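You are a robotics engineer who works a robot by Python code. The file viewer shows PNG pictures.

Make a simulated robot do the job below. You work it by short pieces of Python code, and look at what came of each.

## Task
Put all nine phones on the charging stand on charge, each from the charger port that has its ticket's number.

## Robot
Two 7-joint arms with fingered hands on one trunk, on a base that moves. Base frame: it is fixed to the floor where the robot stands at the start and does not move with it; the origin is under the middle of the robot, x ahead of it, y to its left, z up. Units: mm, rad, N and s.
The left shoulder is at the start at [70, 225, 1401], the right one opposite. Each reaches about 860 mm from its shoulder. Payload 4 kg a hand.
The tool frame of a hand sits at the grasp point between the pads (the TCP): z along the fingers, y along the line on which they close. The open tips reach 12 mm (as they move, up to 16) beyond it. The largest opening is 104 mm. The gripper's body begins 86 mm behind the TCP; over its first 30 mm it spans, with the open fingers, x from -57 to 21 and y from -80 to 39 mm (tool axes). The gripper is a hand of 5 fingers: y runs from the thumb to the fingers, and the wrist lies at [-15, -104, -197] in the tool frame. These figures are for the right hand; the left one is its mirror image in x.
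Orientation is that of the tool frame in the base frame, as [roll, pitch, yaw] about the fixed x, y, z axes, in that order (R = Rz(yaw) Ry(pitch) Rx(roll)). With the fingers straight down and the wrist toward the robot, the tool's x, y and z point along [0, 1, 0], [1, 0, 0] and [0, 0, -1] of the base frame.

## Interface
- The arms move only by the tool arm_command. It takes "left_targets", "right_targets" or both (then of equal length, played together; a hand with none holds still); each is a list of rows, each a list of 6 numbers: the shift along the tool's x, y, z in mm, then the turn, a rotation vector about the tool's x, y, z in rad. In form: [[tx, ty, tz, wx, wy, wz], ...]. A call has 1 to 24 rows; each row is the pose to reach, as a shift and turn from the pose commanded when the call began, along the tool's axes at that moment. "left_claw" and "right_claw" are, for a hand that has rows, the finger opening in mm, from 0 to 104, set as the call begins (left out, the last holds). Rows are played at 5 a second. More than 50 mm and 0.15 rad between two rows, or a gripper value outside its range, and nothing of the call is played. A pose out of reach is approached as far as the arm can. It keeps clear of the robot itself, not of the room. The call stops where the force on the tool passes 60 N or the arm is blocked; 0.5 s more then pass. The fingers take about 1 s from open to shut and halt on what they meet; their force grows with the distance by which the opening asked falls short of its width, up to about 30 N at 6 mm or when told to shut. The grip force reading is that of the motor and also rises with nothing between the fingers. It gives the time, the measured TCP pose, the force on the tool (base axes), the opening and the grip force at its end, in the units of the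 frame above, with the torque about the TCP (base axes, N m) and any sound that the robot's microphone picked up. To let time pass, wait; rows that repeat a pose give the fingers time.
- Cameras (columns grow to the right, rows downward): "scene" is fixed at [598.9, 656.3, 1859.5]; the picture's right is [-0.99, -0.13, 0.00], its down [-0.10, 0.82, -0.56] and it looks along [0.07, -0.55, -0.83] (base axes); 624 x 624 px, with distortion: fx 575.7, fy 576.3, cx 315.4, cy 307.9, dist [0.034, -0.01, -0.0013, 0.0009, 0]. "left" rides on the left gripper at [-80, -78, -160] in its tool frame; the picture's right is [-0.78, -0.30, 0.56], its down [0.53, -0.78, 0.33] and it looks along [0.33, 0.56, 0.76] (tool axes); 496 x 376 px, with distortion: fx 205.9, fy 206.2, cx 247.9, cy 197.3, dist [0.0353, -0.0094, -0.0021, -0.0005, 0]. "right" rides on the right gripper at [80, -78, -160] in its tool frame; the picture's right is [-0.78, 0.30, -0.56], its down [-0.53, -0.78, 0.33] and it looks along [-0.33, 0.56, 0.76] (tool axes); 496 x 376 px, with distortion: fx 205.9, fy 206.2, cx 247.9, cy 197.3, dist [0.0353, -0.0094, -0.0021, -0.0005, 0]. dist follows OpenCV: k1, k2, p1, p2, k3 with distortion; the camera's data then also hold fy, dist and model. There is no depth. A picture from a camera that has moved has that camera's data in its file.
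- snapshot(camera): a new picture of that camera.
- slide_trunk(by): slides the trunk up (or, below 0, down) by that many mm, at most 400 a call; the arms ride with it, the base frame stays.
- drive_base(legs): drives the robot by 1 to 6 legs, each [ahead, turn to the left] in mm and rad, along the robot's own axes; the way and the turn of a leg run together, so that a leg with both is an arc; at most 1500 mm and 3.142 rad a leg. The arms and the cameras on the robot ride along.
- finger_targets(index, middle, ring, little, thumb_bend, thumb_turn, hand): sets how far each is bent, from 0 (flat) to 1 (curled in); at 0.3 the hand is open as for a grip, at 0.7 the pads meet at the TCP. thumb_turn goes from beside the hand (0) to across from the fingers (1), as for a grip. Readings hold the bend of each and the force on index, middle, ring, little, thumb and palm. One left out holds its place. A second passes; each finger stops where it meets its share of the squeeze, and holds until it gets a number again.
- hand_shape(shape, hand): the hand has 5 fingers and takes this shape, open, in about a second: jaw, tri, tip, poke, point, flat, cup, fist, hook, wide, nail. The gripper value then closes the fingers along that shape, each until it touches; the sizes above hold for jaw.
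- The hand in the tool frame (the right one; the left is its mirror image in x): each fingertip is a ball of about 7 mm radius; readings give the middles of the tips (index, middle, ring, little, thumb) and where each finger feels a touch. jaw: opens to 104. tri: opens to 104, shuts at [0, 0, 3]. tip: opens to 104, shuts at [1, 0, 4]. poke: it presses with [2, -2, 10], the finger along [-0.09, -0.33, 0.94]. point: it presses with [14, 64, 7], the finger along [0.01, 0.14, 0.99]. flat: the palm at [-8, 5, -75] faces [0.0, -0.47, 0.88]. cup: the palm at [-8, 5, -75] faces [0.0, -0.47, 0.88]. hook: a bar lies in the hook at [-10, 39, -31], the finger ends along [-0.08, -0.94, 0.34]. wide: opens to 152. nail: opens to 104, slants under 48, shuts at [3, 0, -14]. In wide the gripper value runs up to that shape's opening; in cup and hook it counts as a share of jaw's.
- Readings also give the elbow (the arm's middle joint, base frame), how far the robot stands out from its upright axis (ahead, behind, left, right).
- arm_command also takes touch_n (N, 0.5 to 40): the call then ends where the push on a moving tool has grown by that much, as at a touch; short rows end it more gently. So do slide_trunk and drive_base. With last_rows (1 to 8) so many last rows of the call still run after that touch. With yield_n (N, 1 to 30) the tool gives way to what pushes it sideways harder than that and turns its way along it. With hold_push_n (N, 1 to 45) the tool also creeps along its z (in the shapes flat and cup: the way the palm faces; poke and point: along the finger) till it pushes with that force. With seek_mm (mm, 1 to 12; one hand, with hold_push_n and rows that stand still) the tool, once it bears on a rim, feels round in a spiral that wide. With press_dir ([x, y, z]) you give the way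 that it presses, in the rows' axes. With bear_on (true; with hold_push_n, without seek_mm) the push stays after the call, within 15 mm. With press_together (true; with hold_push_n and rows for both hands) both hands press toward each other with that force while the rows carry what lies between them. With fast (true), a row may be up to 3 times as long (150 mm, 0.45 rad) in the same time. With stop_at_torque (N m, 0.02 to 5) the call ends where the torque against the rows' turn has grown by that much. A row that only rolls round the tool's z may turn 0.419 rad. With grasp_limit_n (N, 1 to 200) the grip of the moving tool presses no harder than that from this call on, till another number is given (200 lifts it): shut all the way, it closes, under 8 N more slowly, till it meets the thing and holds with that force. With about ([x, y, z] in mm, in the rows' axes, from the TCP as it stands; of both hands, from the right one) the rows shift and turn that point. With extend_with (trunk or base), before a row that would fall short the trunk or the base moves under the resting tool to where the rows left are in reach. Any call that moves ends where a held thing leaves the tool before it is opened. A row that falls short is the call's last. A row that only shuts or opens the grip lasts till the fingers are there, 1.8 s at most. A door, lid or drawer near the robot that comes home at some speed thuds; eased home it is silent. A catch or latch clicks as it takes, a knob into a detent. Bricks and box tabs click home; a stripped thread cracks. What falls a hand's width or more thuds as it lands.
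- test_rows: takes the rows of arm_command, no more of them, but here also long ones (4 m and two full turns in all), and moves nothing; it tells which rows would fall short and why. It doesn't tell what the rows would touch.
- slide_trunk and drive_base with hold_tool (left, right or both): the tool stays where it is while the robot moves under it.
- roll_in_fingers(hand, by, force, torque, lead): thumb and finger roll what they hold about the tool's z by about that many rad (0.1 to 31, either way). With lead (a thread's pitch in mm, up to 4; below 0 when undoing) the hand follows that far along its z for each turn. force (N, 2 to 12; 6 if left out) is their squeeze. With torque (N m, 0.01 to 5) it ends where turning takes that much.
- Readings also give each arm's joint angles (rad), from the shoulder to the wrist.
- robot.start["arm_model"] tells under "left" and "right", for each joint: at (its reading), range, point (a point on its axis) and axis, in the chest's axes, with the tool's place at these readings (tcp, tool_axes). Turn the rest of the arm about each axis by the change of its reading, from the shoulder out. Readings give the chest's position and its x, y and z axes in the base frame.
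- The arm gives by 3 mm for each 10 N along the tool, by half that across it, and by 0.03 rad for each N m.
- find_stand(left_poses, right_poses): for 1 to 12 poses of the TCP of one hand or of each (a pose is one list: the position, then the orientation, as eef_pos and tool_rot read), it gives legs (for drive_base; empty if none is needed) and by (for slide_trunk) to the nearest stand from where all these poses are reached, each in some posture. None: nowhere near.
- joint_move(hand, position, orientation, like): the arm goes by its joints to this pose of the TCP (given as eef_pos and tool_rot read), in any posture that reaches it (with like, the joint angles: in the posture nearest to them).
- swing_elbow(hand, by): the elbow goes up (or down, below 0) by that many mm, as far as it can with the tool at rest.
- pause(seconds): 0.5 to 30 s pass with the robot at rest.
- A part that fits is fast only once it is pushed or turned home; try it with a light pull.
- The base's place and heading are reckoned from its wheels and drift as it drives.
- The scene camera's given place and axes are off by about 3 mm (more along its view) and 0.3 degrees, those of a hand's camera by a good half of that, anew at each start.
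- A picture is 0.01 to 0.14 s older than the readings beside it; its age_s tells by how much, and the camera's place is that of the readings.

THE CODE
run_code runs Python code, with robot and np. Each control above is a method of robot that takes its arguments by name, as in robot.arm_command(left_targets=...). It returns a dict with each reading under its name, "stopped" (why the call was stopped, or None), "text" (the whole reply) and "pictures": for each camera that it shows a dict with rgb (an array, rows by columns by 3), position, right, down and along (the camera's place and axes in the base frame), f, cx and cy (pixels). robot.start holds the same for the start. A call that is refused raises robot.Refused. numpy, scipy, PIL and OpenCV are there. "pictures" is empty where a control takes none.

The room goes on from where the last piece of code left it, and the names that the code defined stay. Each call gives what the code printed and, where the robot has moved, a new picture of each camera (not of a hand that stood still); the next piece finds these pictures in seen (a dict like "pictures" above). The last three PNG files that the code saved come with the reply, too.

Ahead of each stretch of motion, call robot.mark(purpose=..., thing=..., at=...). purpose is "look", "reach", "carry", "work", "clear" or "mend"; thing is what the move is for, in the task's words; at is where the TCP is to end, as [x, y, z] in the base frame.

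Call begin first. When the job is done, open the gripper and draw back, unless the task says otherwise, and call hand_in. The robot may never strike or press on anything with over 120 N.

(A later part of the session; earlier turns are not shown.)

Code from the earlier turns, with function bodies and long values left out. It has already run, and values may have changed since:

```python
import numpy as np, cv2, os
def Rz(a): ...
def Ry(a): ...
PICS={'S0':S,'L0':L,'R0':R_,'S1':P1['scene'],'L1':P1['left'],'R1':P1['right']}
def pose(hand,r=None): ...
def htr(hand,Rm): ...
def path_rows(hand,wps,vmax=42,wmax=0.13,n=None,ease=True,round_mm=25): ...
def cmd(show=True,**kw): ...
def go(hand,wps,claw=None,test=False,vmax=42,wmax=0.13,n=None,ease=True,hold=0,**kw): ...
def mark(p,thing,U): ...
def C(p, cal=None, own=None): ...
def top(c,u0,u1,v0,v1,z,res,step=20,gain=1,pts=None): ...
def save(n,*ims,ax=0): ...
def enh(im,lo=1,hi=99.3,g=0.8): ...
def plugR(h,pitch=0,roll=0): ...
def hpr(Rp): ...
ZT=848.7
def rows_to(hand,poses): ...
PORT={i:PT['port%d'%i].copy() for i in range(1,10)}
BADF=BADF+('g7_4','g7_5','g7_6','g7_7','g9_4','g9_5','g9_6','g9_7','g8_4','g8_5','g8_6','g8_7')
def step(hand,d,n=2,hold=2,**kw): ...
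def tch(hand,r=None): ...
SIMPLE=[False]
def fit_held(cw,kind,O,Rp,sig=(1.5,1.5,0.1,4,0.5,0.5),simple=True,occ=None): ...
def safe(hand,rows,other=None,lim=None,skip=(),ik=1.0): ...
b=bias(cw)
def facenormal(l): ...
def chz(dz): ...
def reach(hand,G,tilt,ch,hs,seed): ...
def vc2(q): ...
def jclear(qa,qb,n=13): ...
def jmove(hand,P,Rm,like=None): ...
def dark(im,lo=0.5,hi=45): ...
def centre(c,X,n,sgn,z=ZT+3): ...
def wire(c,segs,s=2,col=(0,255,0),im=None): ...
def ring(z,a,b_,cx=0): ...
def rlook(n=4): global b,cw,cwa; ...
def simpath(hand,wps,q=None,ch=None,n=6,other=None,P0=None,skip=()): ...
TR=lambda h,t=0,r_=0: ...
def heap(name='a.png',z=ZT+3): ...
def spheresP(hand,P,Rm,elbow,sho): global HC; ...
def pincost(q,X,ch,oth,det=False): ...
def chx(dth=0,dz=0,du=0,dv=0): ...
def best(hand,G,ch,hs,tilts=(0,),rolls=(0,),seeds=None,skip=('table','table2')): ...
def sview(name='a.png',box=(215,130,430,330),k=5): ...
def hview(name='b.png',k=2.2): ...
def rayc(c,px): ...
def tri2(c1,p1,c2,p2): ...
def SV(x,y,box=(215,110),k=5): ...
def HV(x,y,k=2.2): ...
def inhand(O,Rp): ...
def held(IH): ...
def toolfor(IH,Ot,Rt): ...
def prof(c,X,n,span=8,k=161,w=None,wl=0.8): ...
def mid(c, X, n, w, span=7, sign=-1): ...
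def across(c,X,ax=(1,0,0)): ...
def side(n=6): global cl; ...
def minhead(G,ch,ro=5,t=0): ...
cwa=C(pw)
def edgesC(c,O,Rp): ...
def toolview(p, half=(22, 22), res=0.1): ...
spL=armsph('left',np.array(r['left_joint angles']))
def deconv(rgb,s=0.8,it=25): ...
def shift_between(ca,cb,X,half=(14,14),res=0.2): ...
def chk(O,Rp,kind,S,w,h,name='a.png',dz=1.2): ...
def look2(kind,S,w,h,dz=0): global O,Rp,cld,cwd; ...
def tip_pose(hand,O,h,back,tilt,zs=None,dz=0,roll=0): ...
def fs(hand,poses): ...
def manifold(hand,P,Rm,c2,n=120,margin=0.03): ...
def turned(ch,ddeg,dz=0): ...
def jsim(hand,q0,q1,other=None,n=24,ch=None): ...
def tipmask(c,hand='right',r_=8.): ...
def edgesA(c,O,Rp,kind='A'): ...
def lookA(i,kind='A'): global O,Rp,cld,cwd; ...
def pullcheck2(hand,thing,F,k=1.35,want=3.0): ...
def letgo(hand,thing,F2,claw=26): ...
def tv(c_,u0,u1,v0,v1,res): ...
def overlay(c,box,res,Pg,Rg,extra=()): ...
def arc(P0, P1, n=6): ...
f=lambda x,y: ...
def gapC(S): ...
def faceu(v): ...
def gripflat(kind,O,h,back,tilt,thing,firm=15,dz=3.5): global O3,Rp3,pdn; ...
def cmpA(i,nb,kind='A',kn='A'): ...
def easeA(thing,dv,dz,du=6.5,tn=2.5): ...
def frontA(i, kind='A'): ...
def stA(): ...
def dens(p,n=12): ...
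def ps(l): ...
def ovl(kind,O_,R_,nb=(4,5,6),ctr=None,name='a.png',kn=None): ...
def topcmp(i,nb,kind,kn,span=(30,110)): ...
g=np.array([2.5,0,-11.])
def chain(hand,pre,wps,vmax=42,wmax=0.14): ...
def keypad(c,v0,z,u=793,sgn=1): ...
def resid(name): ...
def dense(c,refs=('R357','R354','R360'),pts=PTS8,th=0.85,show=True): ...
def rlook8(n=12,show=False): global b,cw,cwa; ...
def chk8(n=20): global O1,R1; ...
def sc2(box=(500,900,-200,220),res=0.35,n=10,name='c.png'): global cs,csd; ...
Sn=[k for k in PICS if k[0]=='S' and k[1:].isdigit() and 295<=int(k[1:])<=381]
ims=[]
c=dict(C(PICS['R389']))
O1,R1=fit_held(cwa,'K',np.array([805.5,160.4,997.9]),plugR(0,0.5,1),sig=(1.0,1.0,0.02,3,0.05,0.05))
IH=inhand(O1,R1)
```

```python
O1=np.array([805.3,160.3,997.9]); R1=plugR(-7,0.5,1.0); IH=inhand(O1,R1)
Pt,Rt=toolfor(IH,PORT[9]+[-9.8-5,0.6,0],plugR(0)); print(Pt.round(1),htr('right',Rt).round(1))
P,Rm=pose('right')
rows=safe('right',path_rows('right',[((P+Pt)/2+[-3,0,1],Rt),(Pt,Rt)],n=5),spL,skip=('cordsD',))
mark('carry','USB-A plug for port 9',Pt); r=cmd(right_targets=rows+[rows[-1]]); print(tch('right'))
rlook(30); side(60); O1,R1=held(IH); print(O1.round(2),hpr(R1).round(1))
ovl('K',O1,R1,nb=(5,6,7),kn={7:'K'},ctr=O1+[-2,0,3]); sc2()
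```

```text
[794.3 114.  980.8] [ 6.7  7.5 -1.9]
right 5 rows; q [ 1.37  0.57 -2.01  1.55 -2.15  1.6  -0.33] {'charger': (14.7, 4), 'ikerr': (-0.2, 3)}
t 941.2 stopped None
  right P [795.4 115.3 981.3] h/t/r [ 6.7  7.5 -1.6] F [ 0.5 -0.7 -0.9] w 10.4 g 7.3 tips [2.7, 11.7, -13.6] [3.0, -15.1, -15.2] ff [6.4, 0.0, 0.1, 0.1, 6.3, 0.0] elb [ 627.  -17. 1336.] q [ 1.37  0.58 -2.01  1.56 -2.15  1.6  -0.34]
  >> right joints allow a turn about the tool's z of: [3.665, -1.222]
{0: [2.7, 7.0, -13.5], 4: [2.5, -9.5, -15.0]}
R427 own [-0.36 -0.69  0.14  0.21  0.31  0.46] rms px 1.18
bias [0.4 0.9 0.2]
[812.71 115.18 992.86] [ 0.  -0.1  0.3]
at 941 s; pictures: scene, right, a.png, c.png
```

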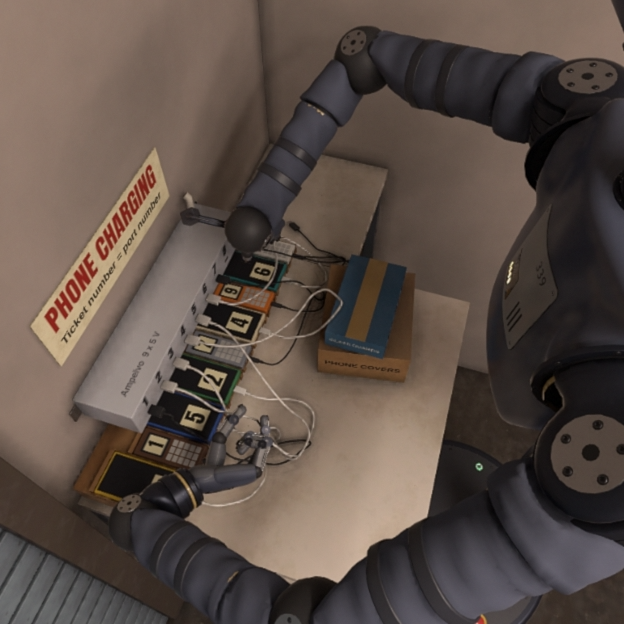

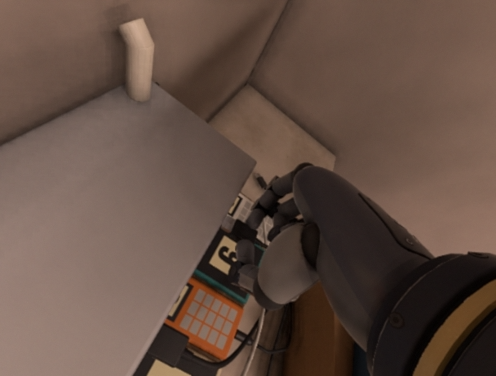

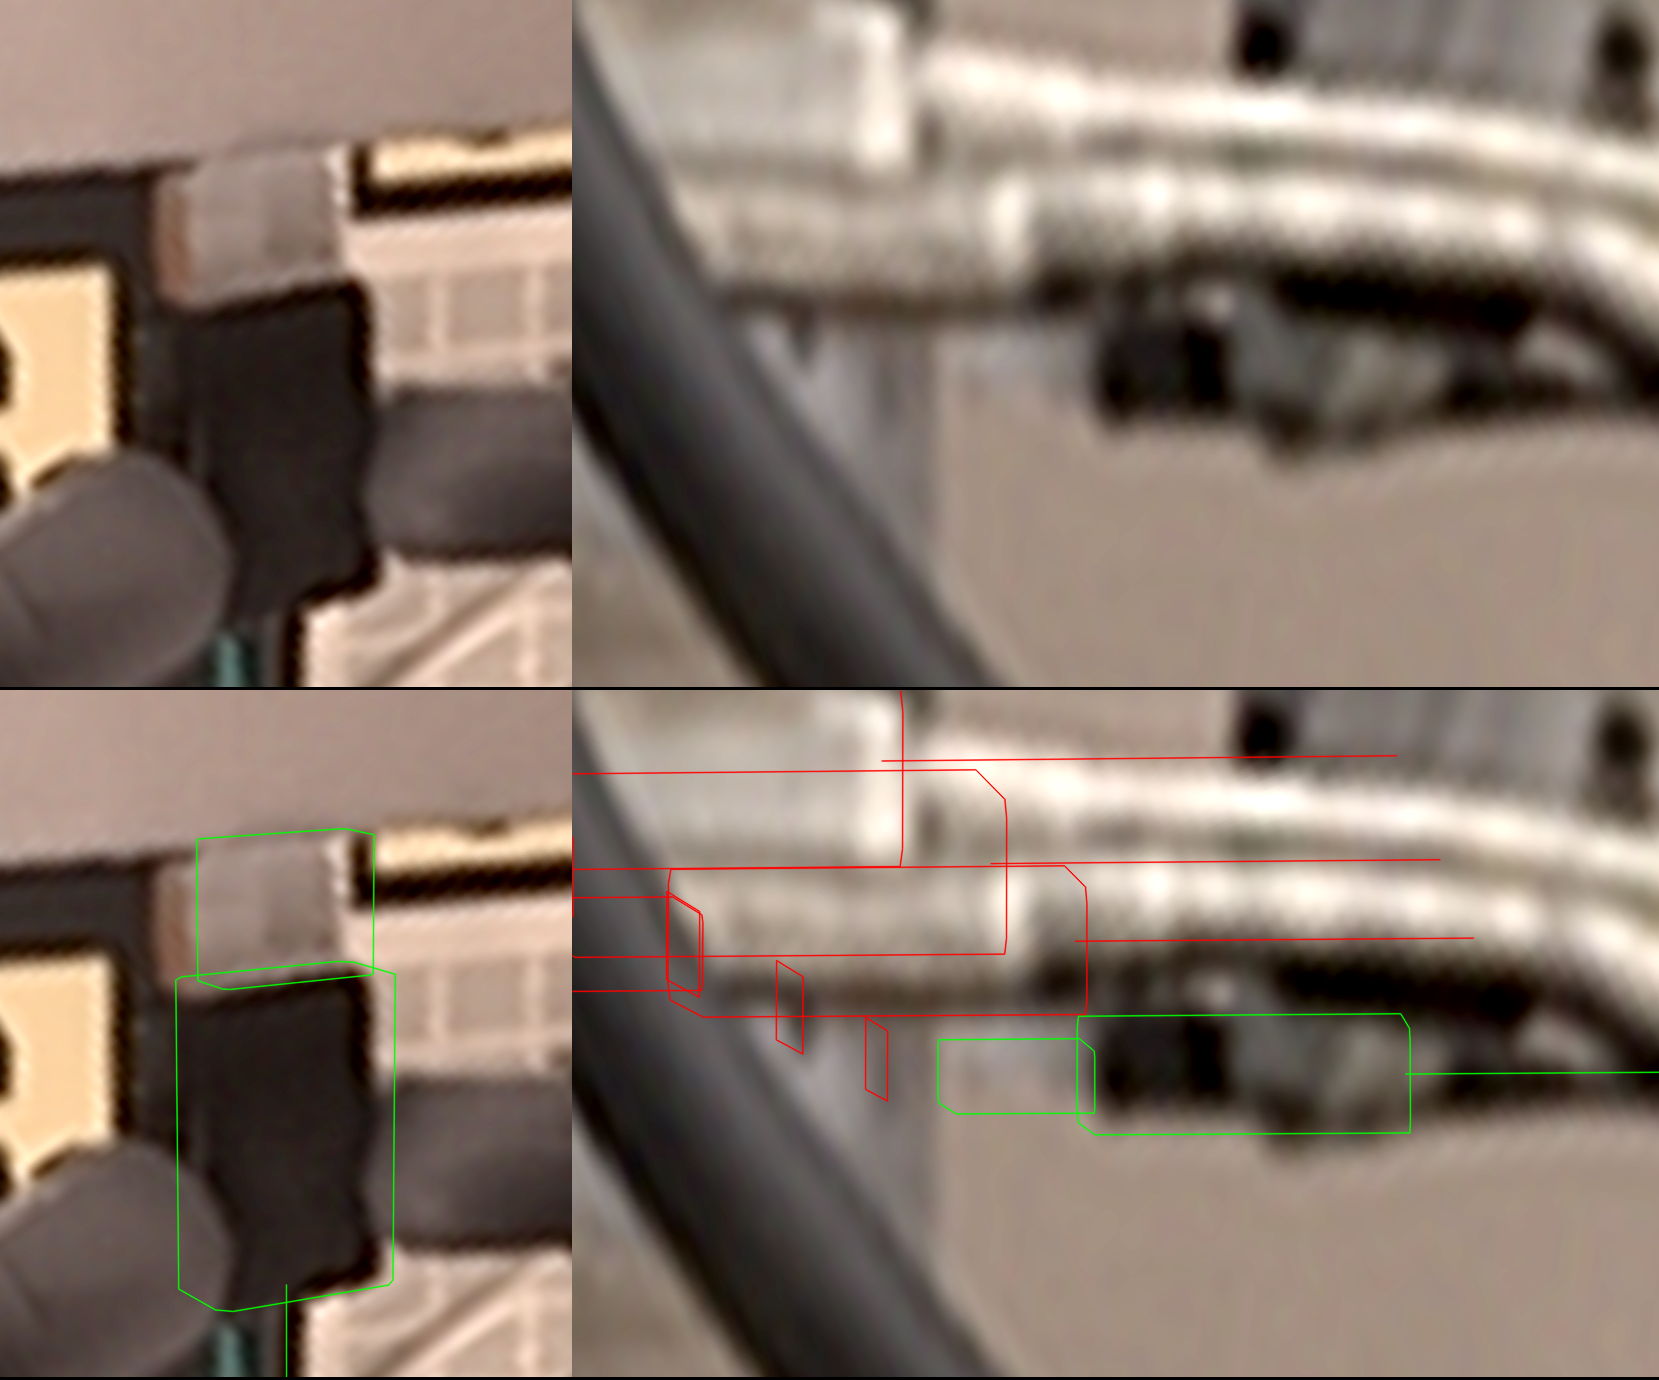

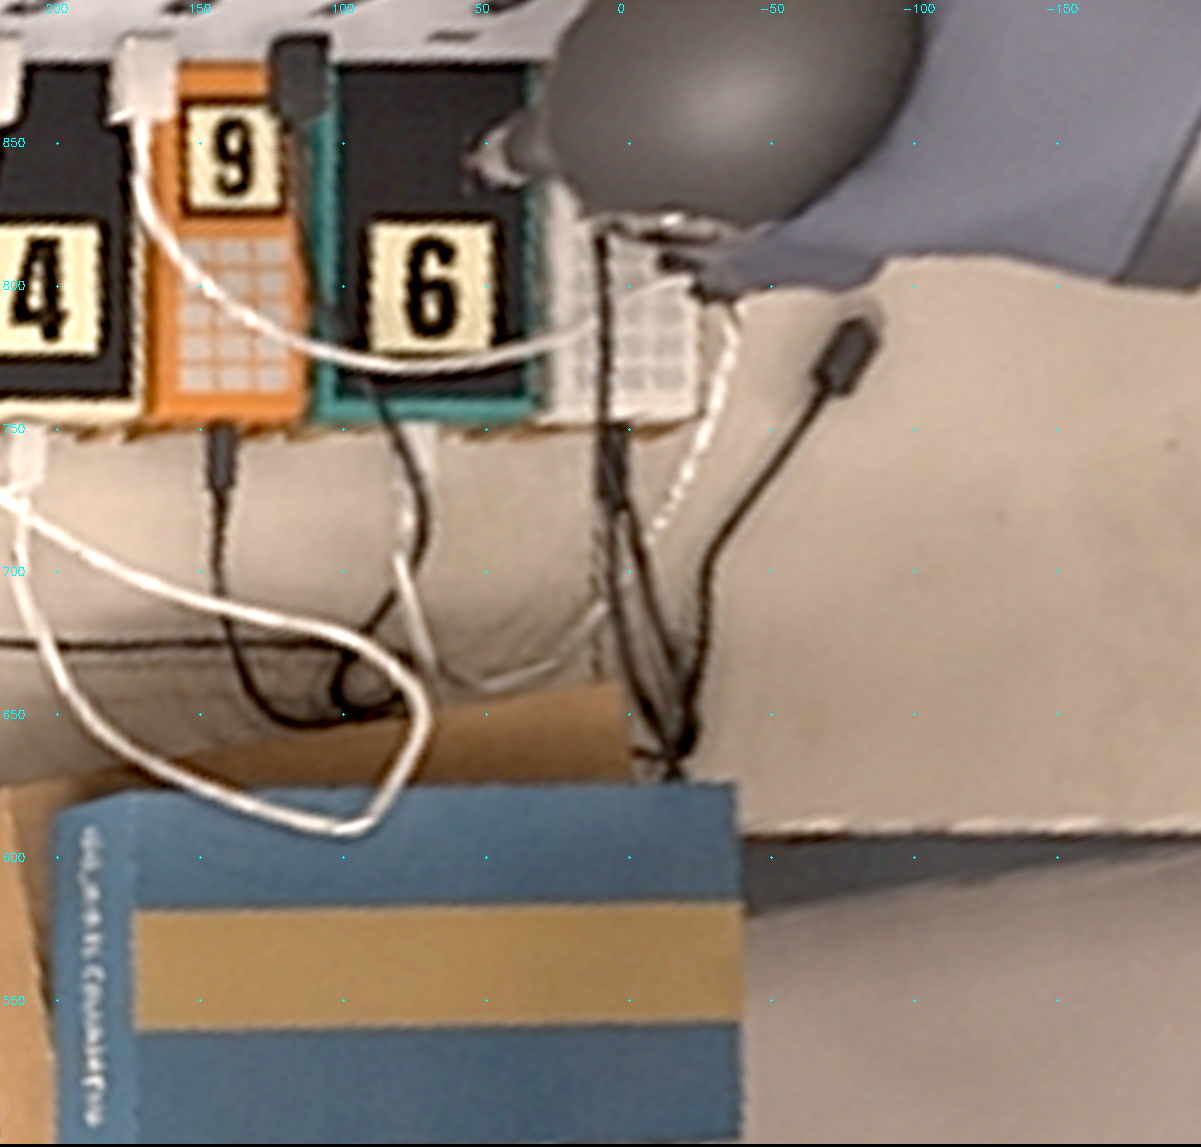

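```python
resid('R427')
cr=C(PICS['R406']); c6=C(PICS['R426'])
save('a.png',np.concatenate([enh(top(cr,725,830,20,260,913.2,0.2,step=20),g=0.7),enh(top(cwa,725,830,20,260,913.2,0.2,step=20),g=0.7)],0))
save('b.png',np.concatenate([enh(top(c6,780,840,60,230,997.9,0.13,step=10),g=0.7),enh(top(cwa,780,840,60,230,997.9,0.13,step=10),g=0.7)],0))
print(cwa['position'],c6['position'])
```

```text
g4_2 [799.9 220.9 913.6] [-0.02 -0.31]
g9_1 [754.4 182.2 913.3] [0.01 0.06]
g9_2 [777.6 169.7 893.6] [0.73 3.9 ]
g9_3 [775.1 182.3 912.2] [-0.3  -0.01]
g6_2 [800.3  90.8 913.6] [ 0.12 -0.86]
g6_3 [800.2 130.6 913.4] [-0.16  0.14]
[ 845.22  201.91 1148.98] [ 846.15  240.92 1155.36]
at 941 s; pictures: a.png, b.png
```

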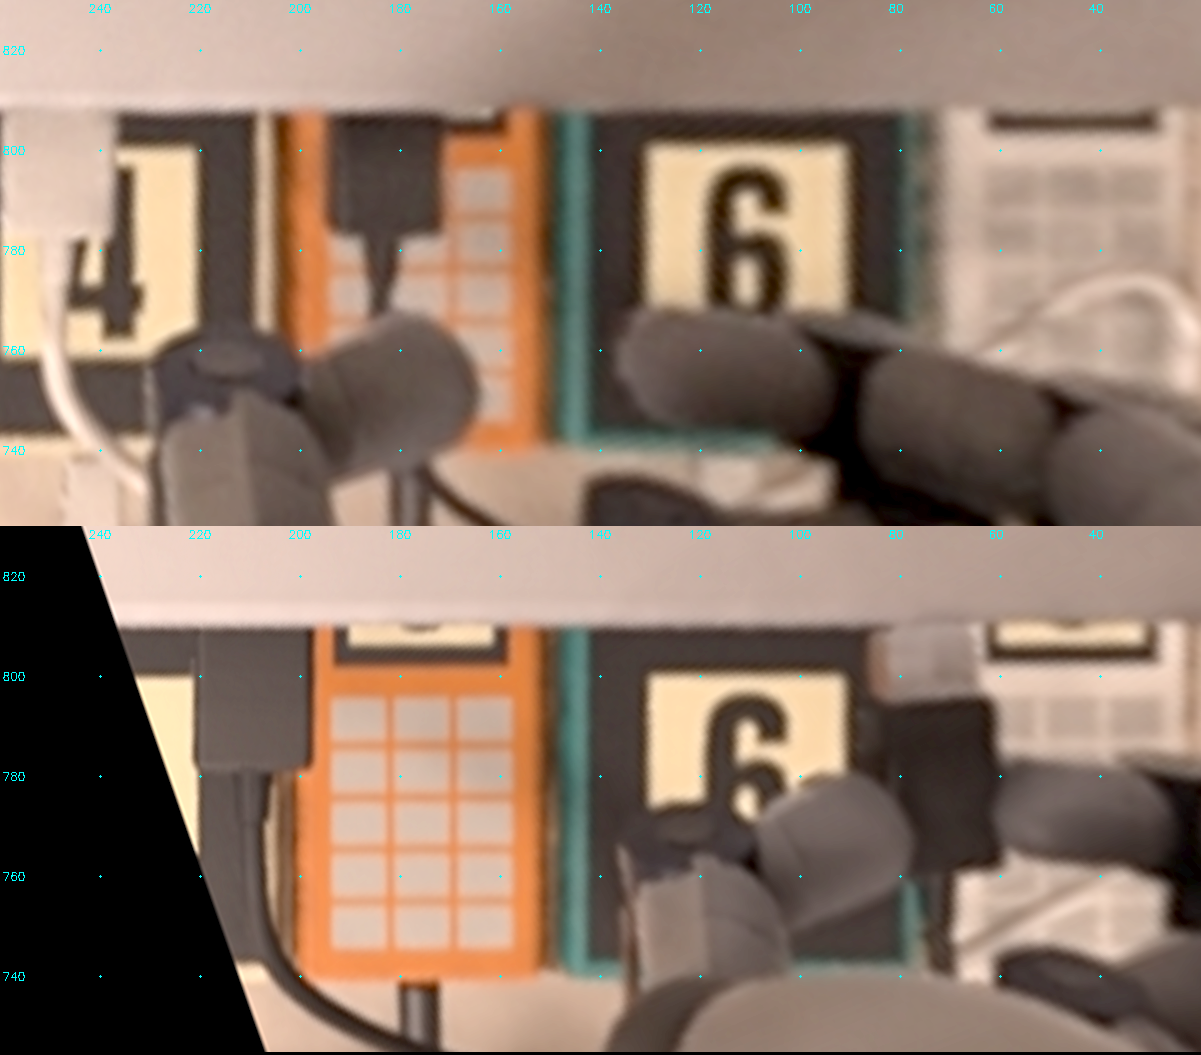

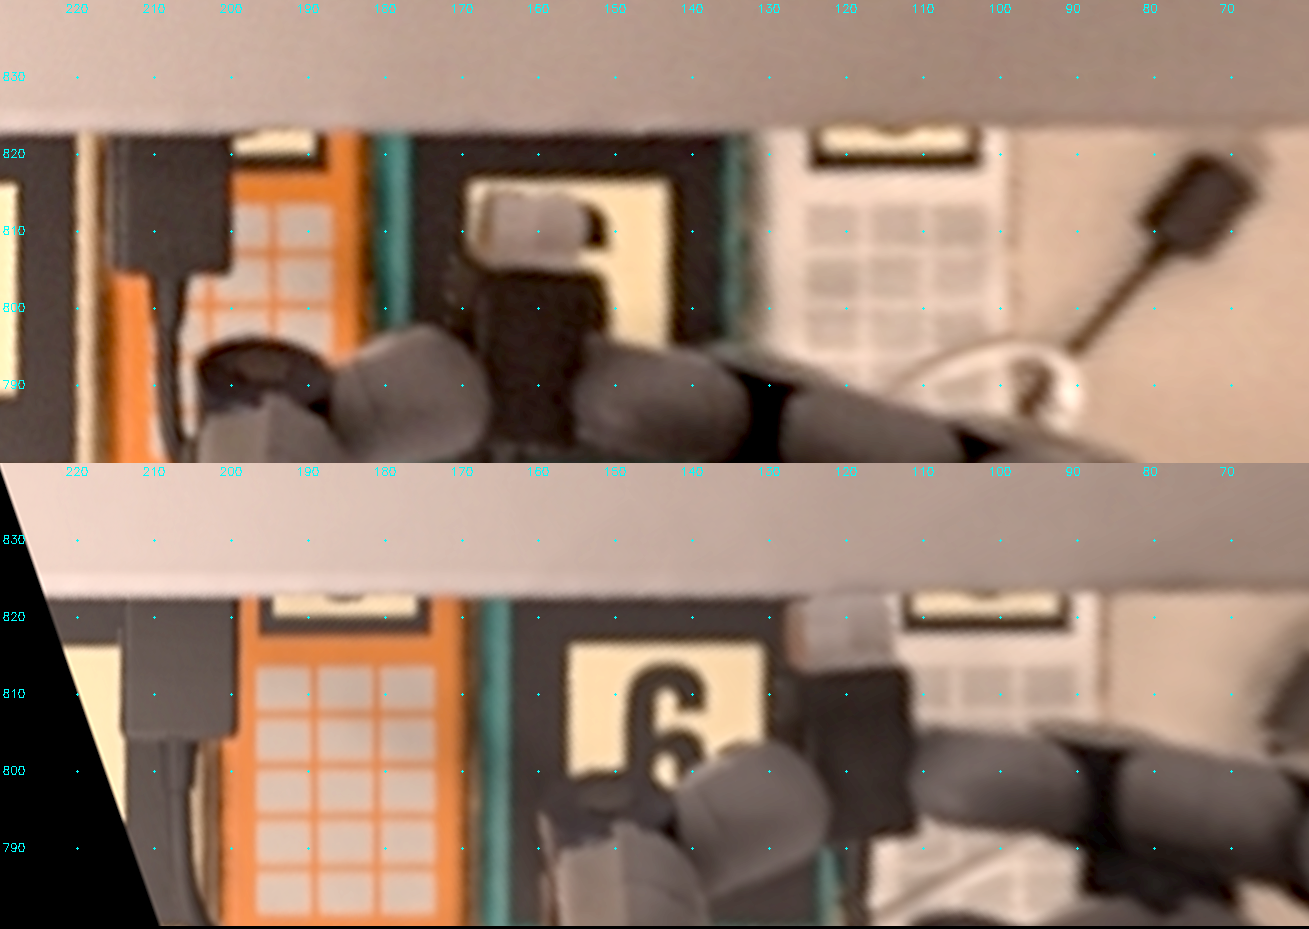

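```python
O1=np.array([813.0,118.2,993.7]); R1=plugR(3.5,0.5,1.0); IH=inhand(O1,R1)
Pt,Rt=toolfor(IH,np.array([827.5-9.8-3.5,115.0,994.2]),plugR(-3,0,0.5)); print(Pt.round(1),htr('right',Rt).round(1))
mark('carry','USB-A plug for port 9',Pt)
r=go('right',[(Pt,Rt)],n=3,hold=2,claw=0.,grasp_limit_n=18); print(tch('right'))
BADF=tuple(set(BADF)|{'g9_2','g9_0','g8_3'})
rlook(30); side(60); O1,R1=held(IH); print(O1.round(2),hpr(R1).round(1))
def top9(i=9):
    cwd=dict(cwa); cwd['rgb']=deconv(cwa['rgb'],0.6,10); v0,v1=95,225
    im=np.ascontiguousarray(enh(top(cwd,785,830,v0,v1,997.9,0.09,step=10),g=0.6))
    for k in (7,8,9):
        for s in(-1,1):
            X=int(round((v1-(PORT[k][1]+0.3+s*7.2))/0.09)); cv2.line(im,(X,20),(X,75),(255,0,0),1); cv2.line(im,(X,450),(X,495),(255,0,0),1)
    save('c.png',im); print('keypad9',keypad(cwa,176,913.2,sgn=-1))
ovl('K',O1,R1,nb=(5,6,7),kn={7:'K'},ctr=O1+[-2,0,3]); top9()
```

```text
[796.1 114.1 982. ] [ 0.2  6.9 -2. ]
t 942.4 stopped None
  right P [796.3 113.6 983.1] h/t/r [ 0.3  7.1 -2.1] F [-0.7  0.3  0.3] w 10.6 g 8.3 tips [3.3, 12.4, -14.3] [2.9, -14.3, -15.1] ff [8.0, 0.1, 0.0, 0.0, 8.0, 0.0] elb [ 631.  -13. 1331.] q [ 1.36  0.55 -1.98  1.49 -2.09  1.65 -0.29]
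  >> right joints allow a turn about the tool's z of: [3.84, -1.396]
{0: [1.0, 7.3, -12.4], 4: [3.1, -9.0, -13.7]}
R428 own [-0.8   0.33 -0.55 -0.36 -0.4   0.14] rms px 0.13
bias [-0.1  0.   0.6]
[814.79 115.46 995.03] [-2.9  0.2  0.5]
keypad9 (np.float64(175.83), np.float64(36.38))
at 943 s; pictures: scene, right, a.png, c.png
```

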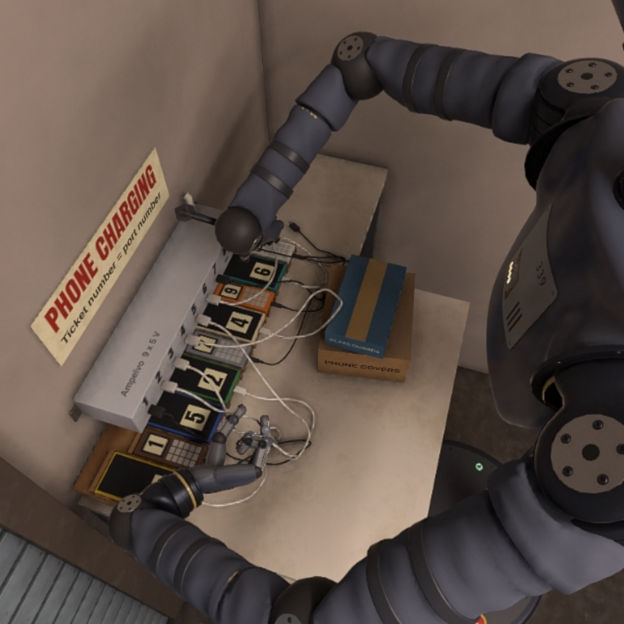

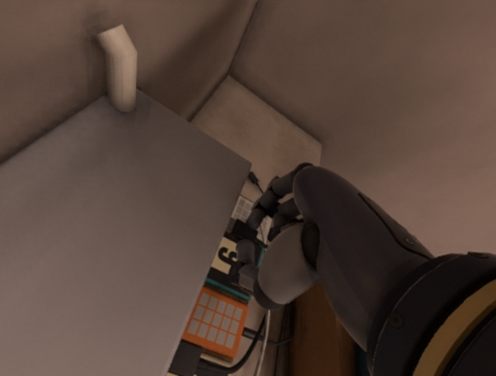

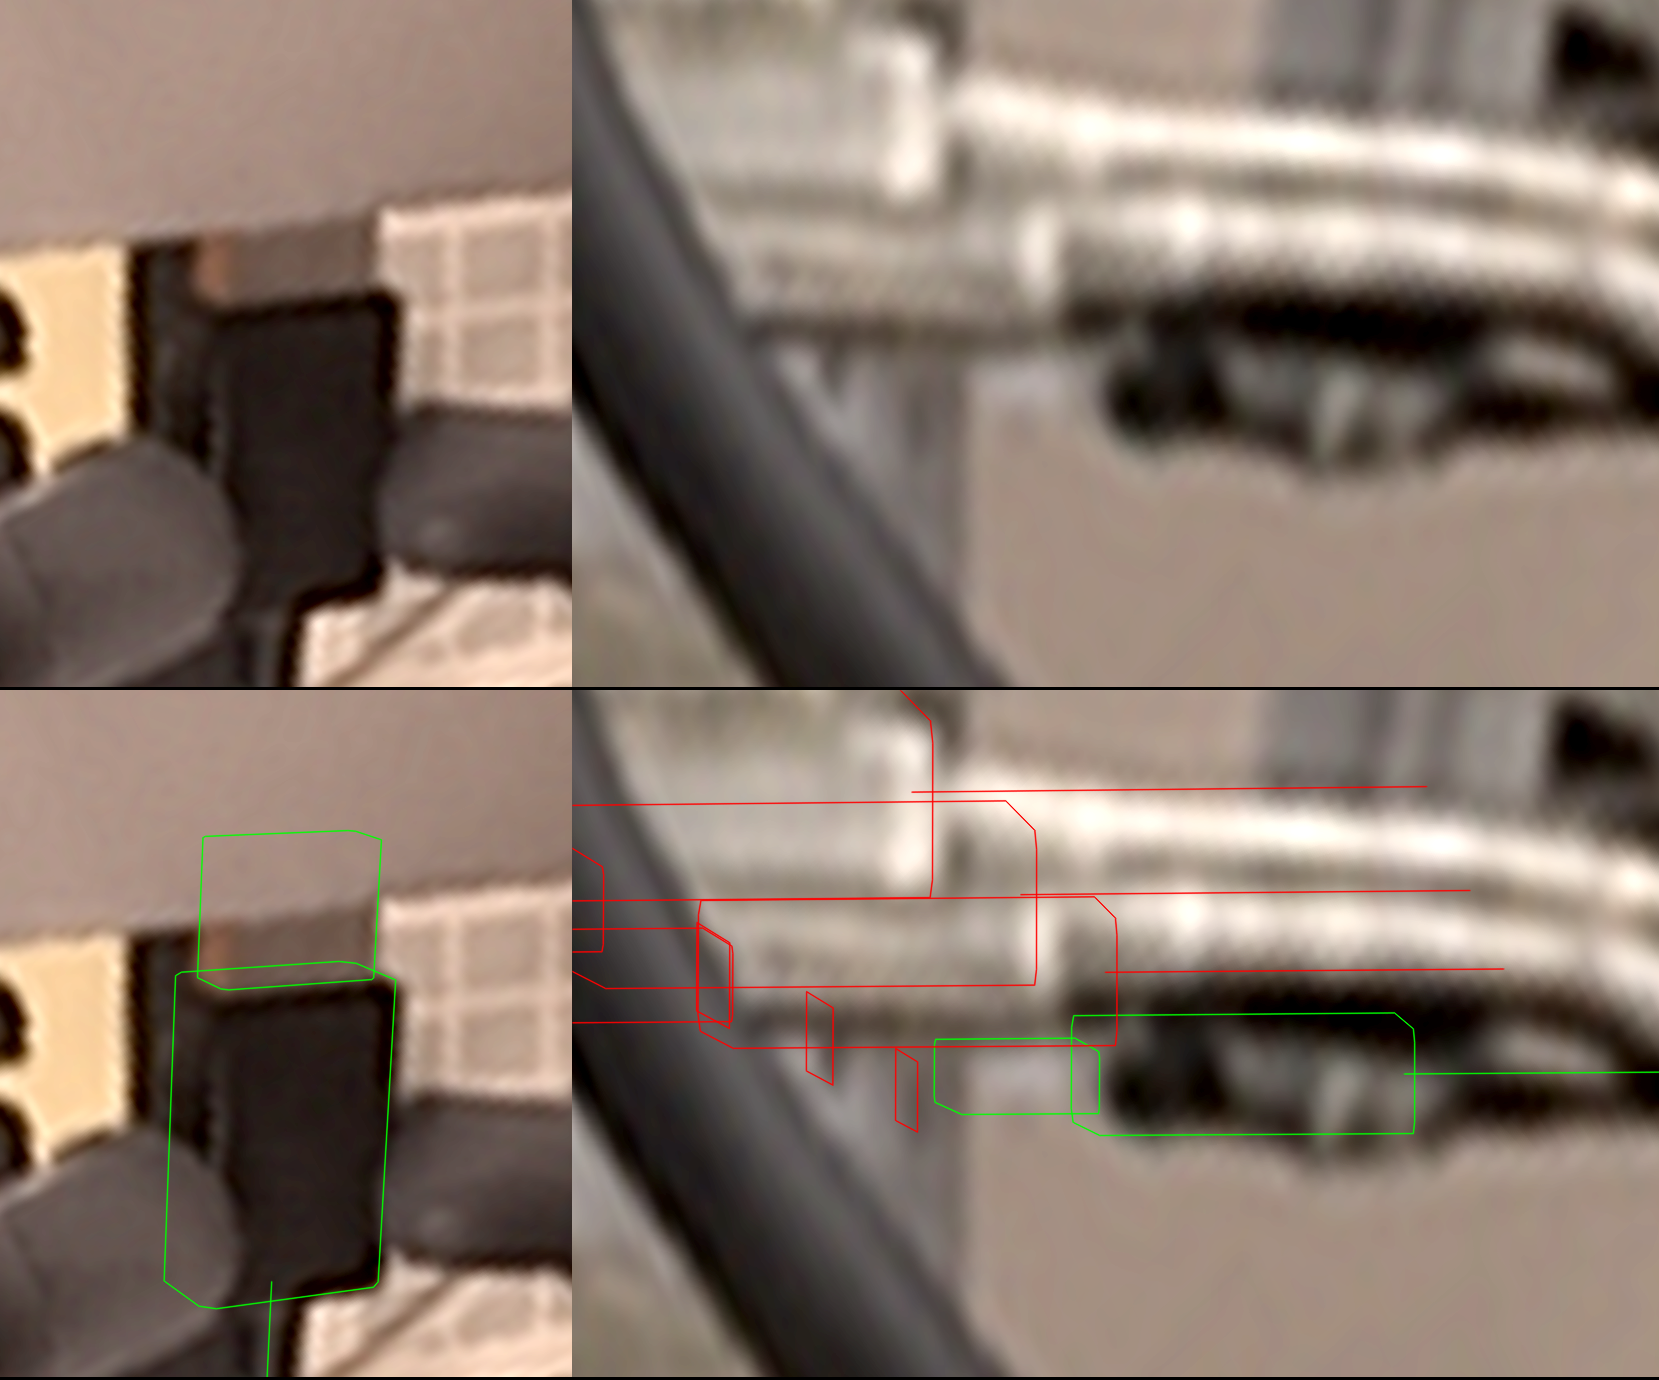

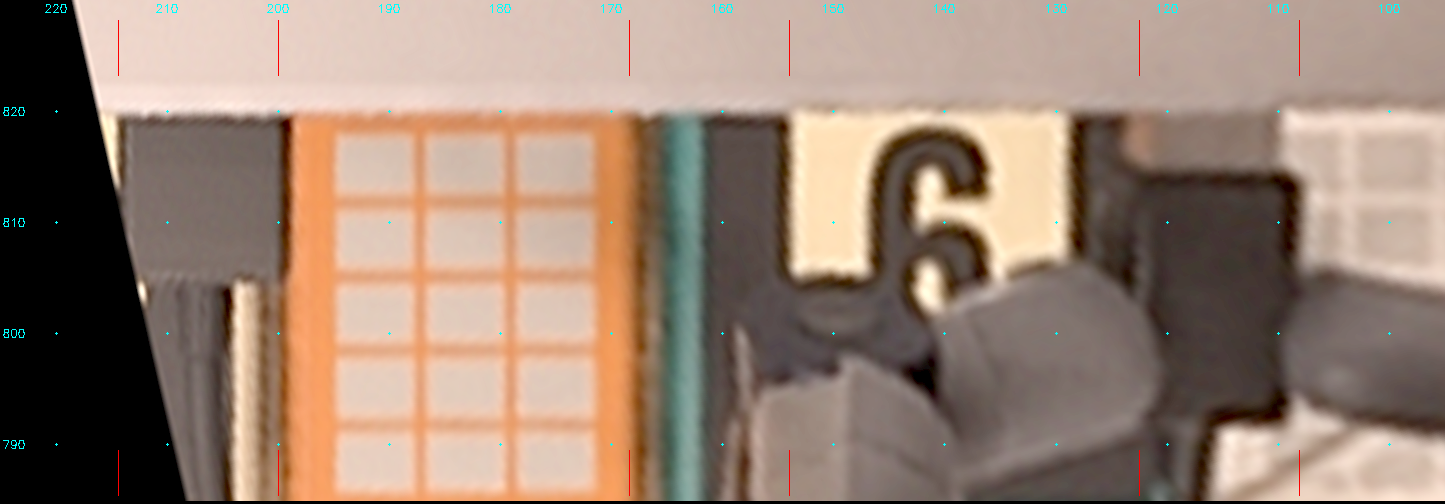

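```python
P,Rm=pose('right'); tip=np.array([814.3+9.8,114.8,994.6])+b; R2=Rz(1)@Ry(2)@Rm; P2=tip+[0,0.1,-0.3]+R2@Rm.T@(P-tip); print((P2-P).round(2))
mark('work','USB-A plug for port 9',P2+[6.5,0,0])
us=[0.3,1.5,3,4.3,5.5,6.5,6.5]
r=cmd(right_targets=rows_to('right',[(P2+[u,0,0],R2) for u in us]),touch_n=2.5,show=False); print(r['stopped']); stA(); print(r['right_fingertips'][0],r['right_fingertips'][4])
rlook(20); side(40); O1=np.array([820.5,115,994.2]); R1=plugR(-1); ovl('K',O1,R1,nb=(5,6,7),kn={7:'K'},ctr=O1+[-6,0,3]); top9()
```

```text
[-0.38 -0.39  0.67]
None
[801.9 112.4 983.7] [ 1.4  5.3 -2.3] F [-1.7  0.4  0.7] T [ 0.02  0.   -0.01] w 10.6 [8.1, 0.1, 0.0, 0.0, 8.0, 0.0] {0: [4.0, 7.1, -12.3], 4: [3.0, -9.2, -13.4]} []
[3.3, 12.4, -14.3] [2.9, -14.3, -15.1]
R429 own [-0.56 -0.5   0.06  0.25 -0.23  0.24] rms px 0.09
bias [-0.1  0.4  0.7]
keypad9 (np.float64(176.22), np.float64(36.16))
at 944 s; pictures: scene, right, a.png, c.png
```

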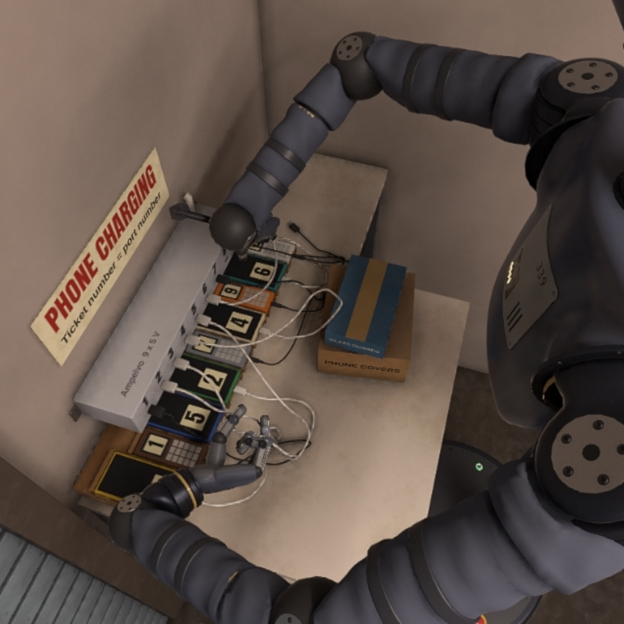

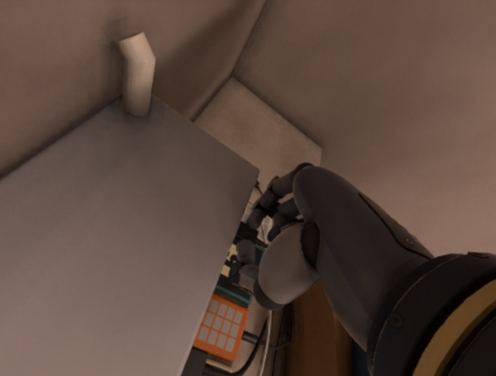

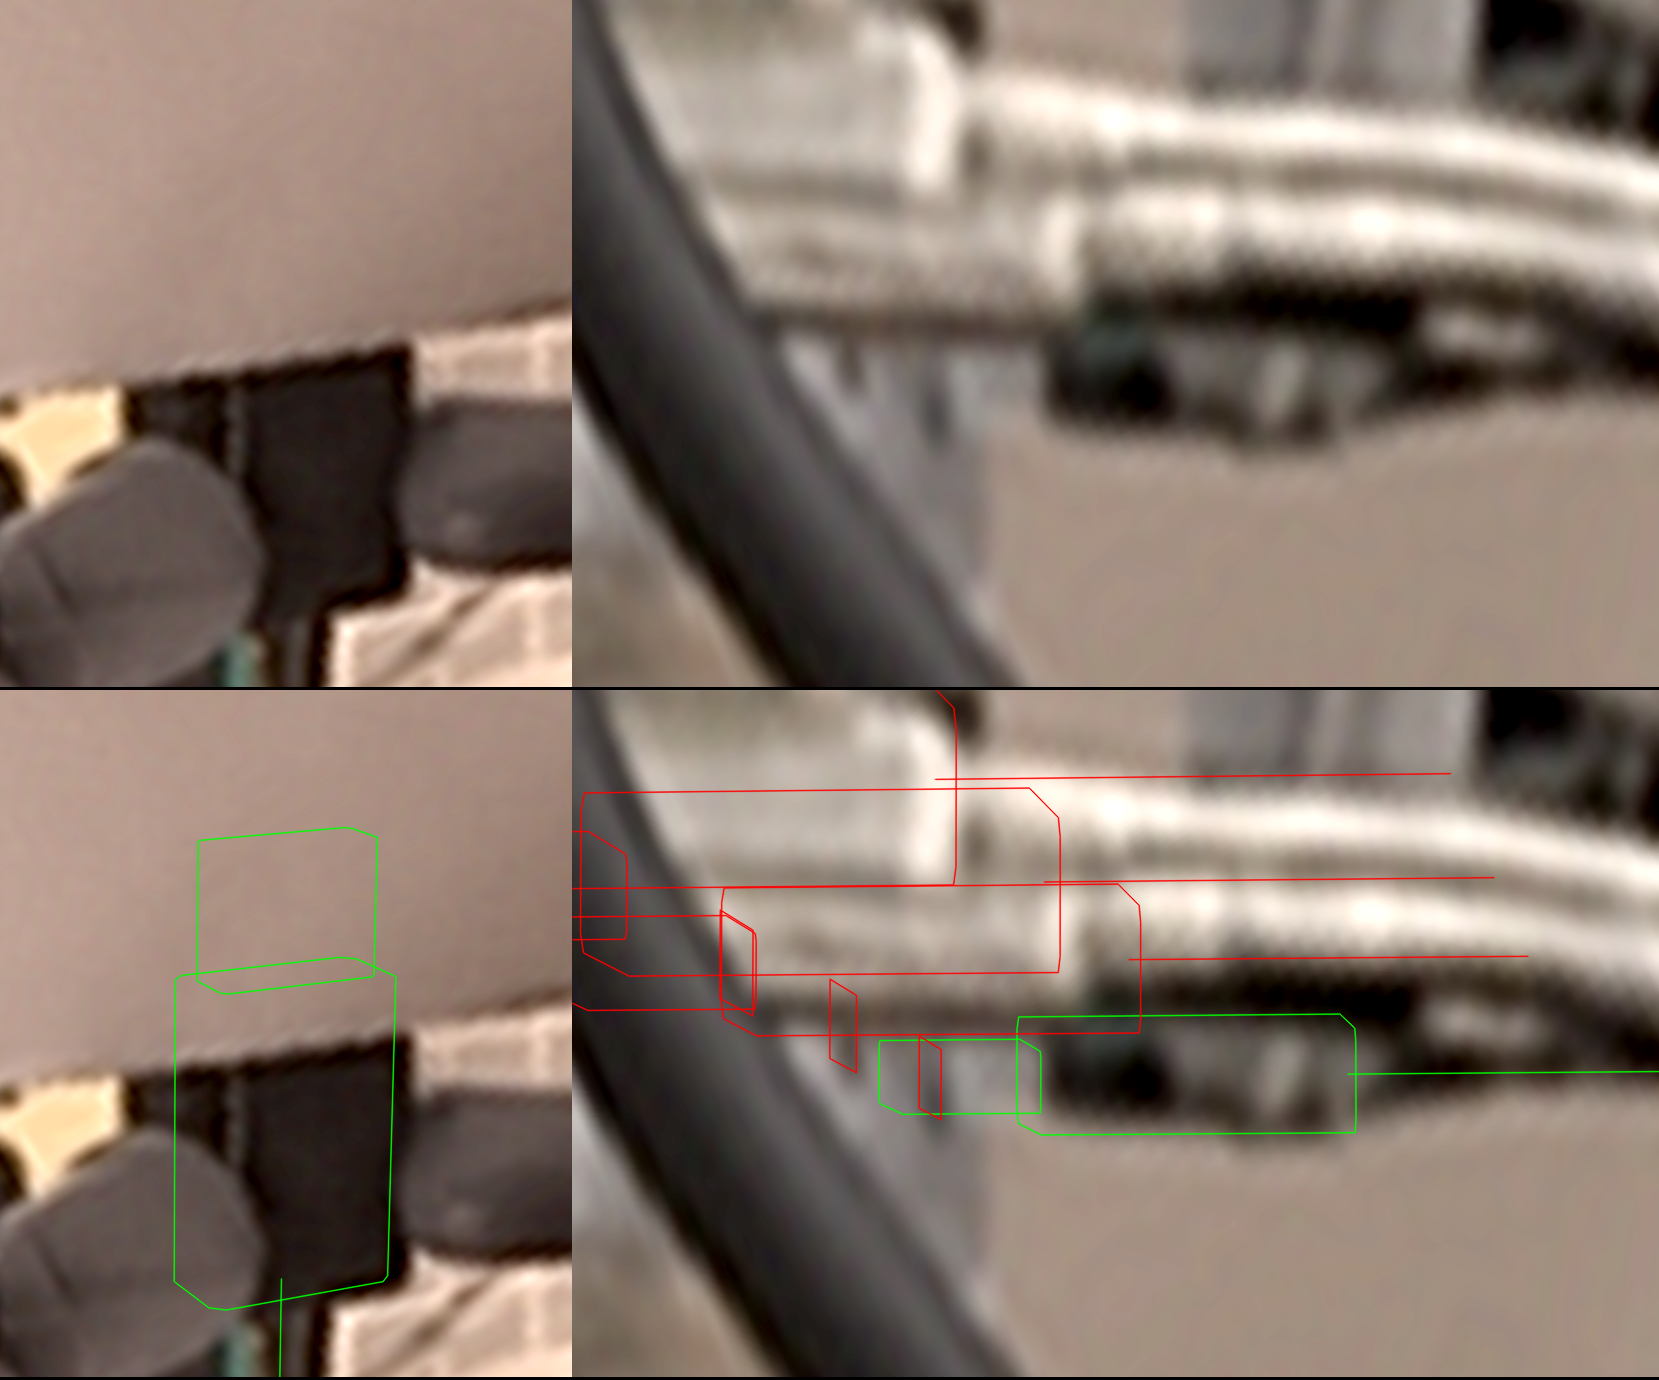

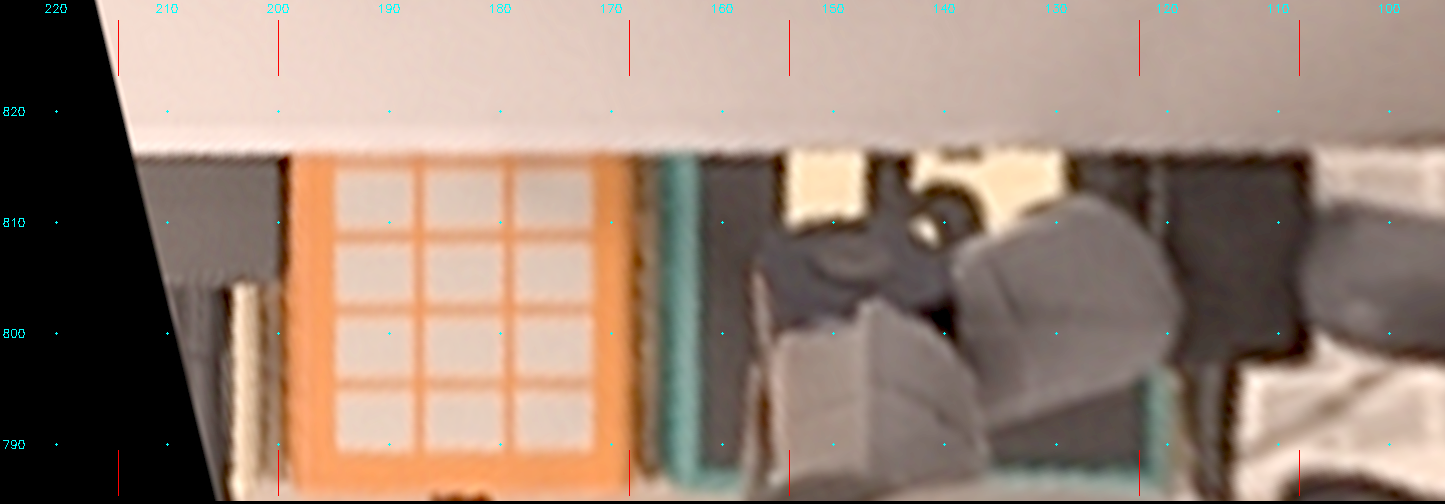

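```python
mark('work','press home USB-A plug for port 9',pose('right')[0]+[8,0,0])
P,Rm=pose('right'); G=P+Rm@g; R2=Rz(-2)@Rm
rows=path_rows('right',[(G+[4,1.0,-0.7]-R2@g,R2)],n=3,ease=False); r=cmd(right_targets=rows+[rows[-1]]*2,grasp_limit_n=20,right_claw=0.,show=False); F,heard=stA(); print(r['right_fingertips'][0],r['right_fingertips'][4])
r,F,heard=step('right',[3,0,-0.3],n=2); stA(); print(r['right_fingertips'][0],r['right_fingertips'][4])
rlook(20); side(40); O1=np.array([822.5,115,994.2]); R1=plugR(0); ovl('K',O1,R1,nb=(5,6,7),kn={7:'K'},ctr=O1+[-8,0,3]); top9()
```

```text
[803.5 113.2 983.8] [-0.9  5.2 -2.2] F [-4.7 -0.8 -0.4] T [ 0.01 -0.09 -0.04] w 10.0 [18.1, 0.0, 0.0, 0.0, 16.0, 0.1] {0: [3.3, 7.2, -14.1], 4: [2.5, -8.7, -14.1]} []
[5.2, 11.1, -14.4] [1.3, -14.1, -15.2]
 P [804.7 113.  982.2] F [-6.8 -1.8  0.3] w 9.7 ff 19.1 touch [3.7, 8.3, -14.6] [1.8, -8.5, -14.0] [] None
[804.7 113.  982.2] [-0.9  5.2 -2.2] F [-6.8 -1.8  0.3] T [ 0.04 -0.1  -0.02] w 9.7 [19.1, 0.0, 0.0, 0.1, 16.9, 0.0] {0: [3.7, 8.3, -14.6], 4: [1.8, -8.5, -14.0]} []
[5.2, 11.1, -14.4] [1.1, -12.9, -14.8]
R430 own [-1.14 -1.09  0.47  0.64 -0.43  0.32] rms px 0.05
bias [-1.1  0.7  0. ]
keypad9 (np.float64(174.42), np.float64(33.99))
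at 946 s; pictures: scene, right, a.png, c.png
```

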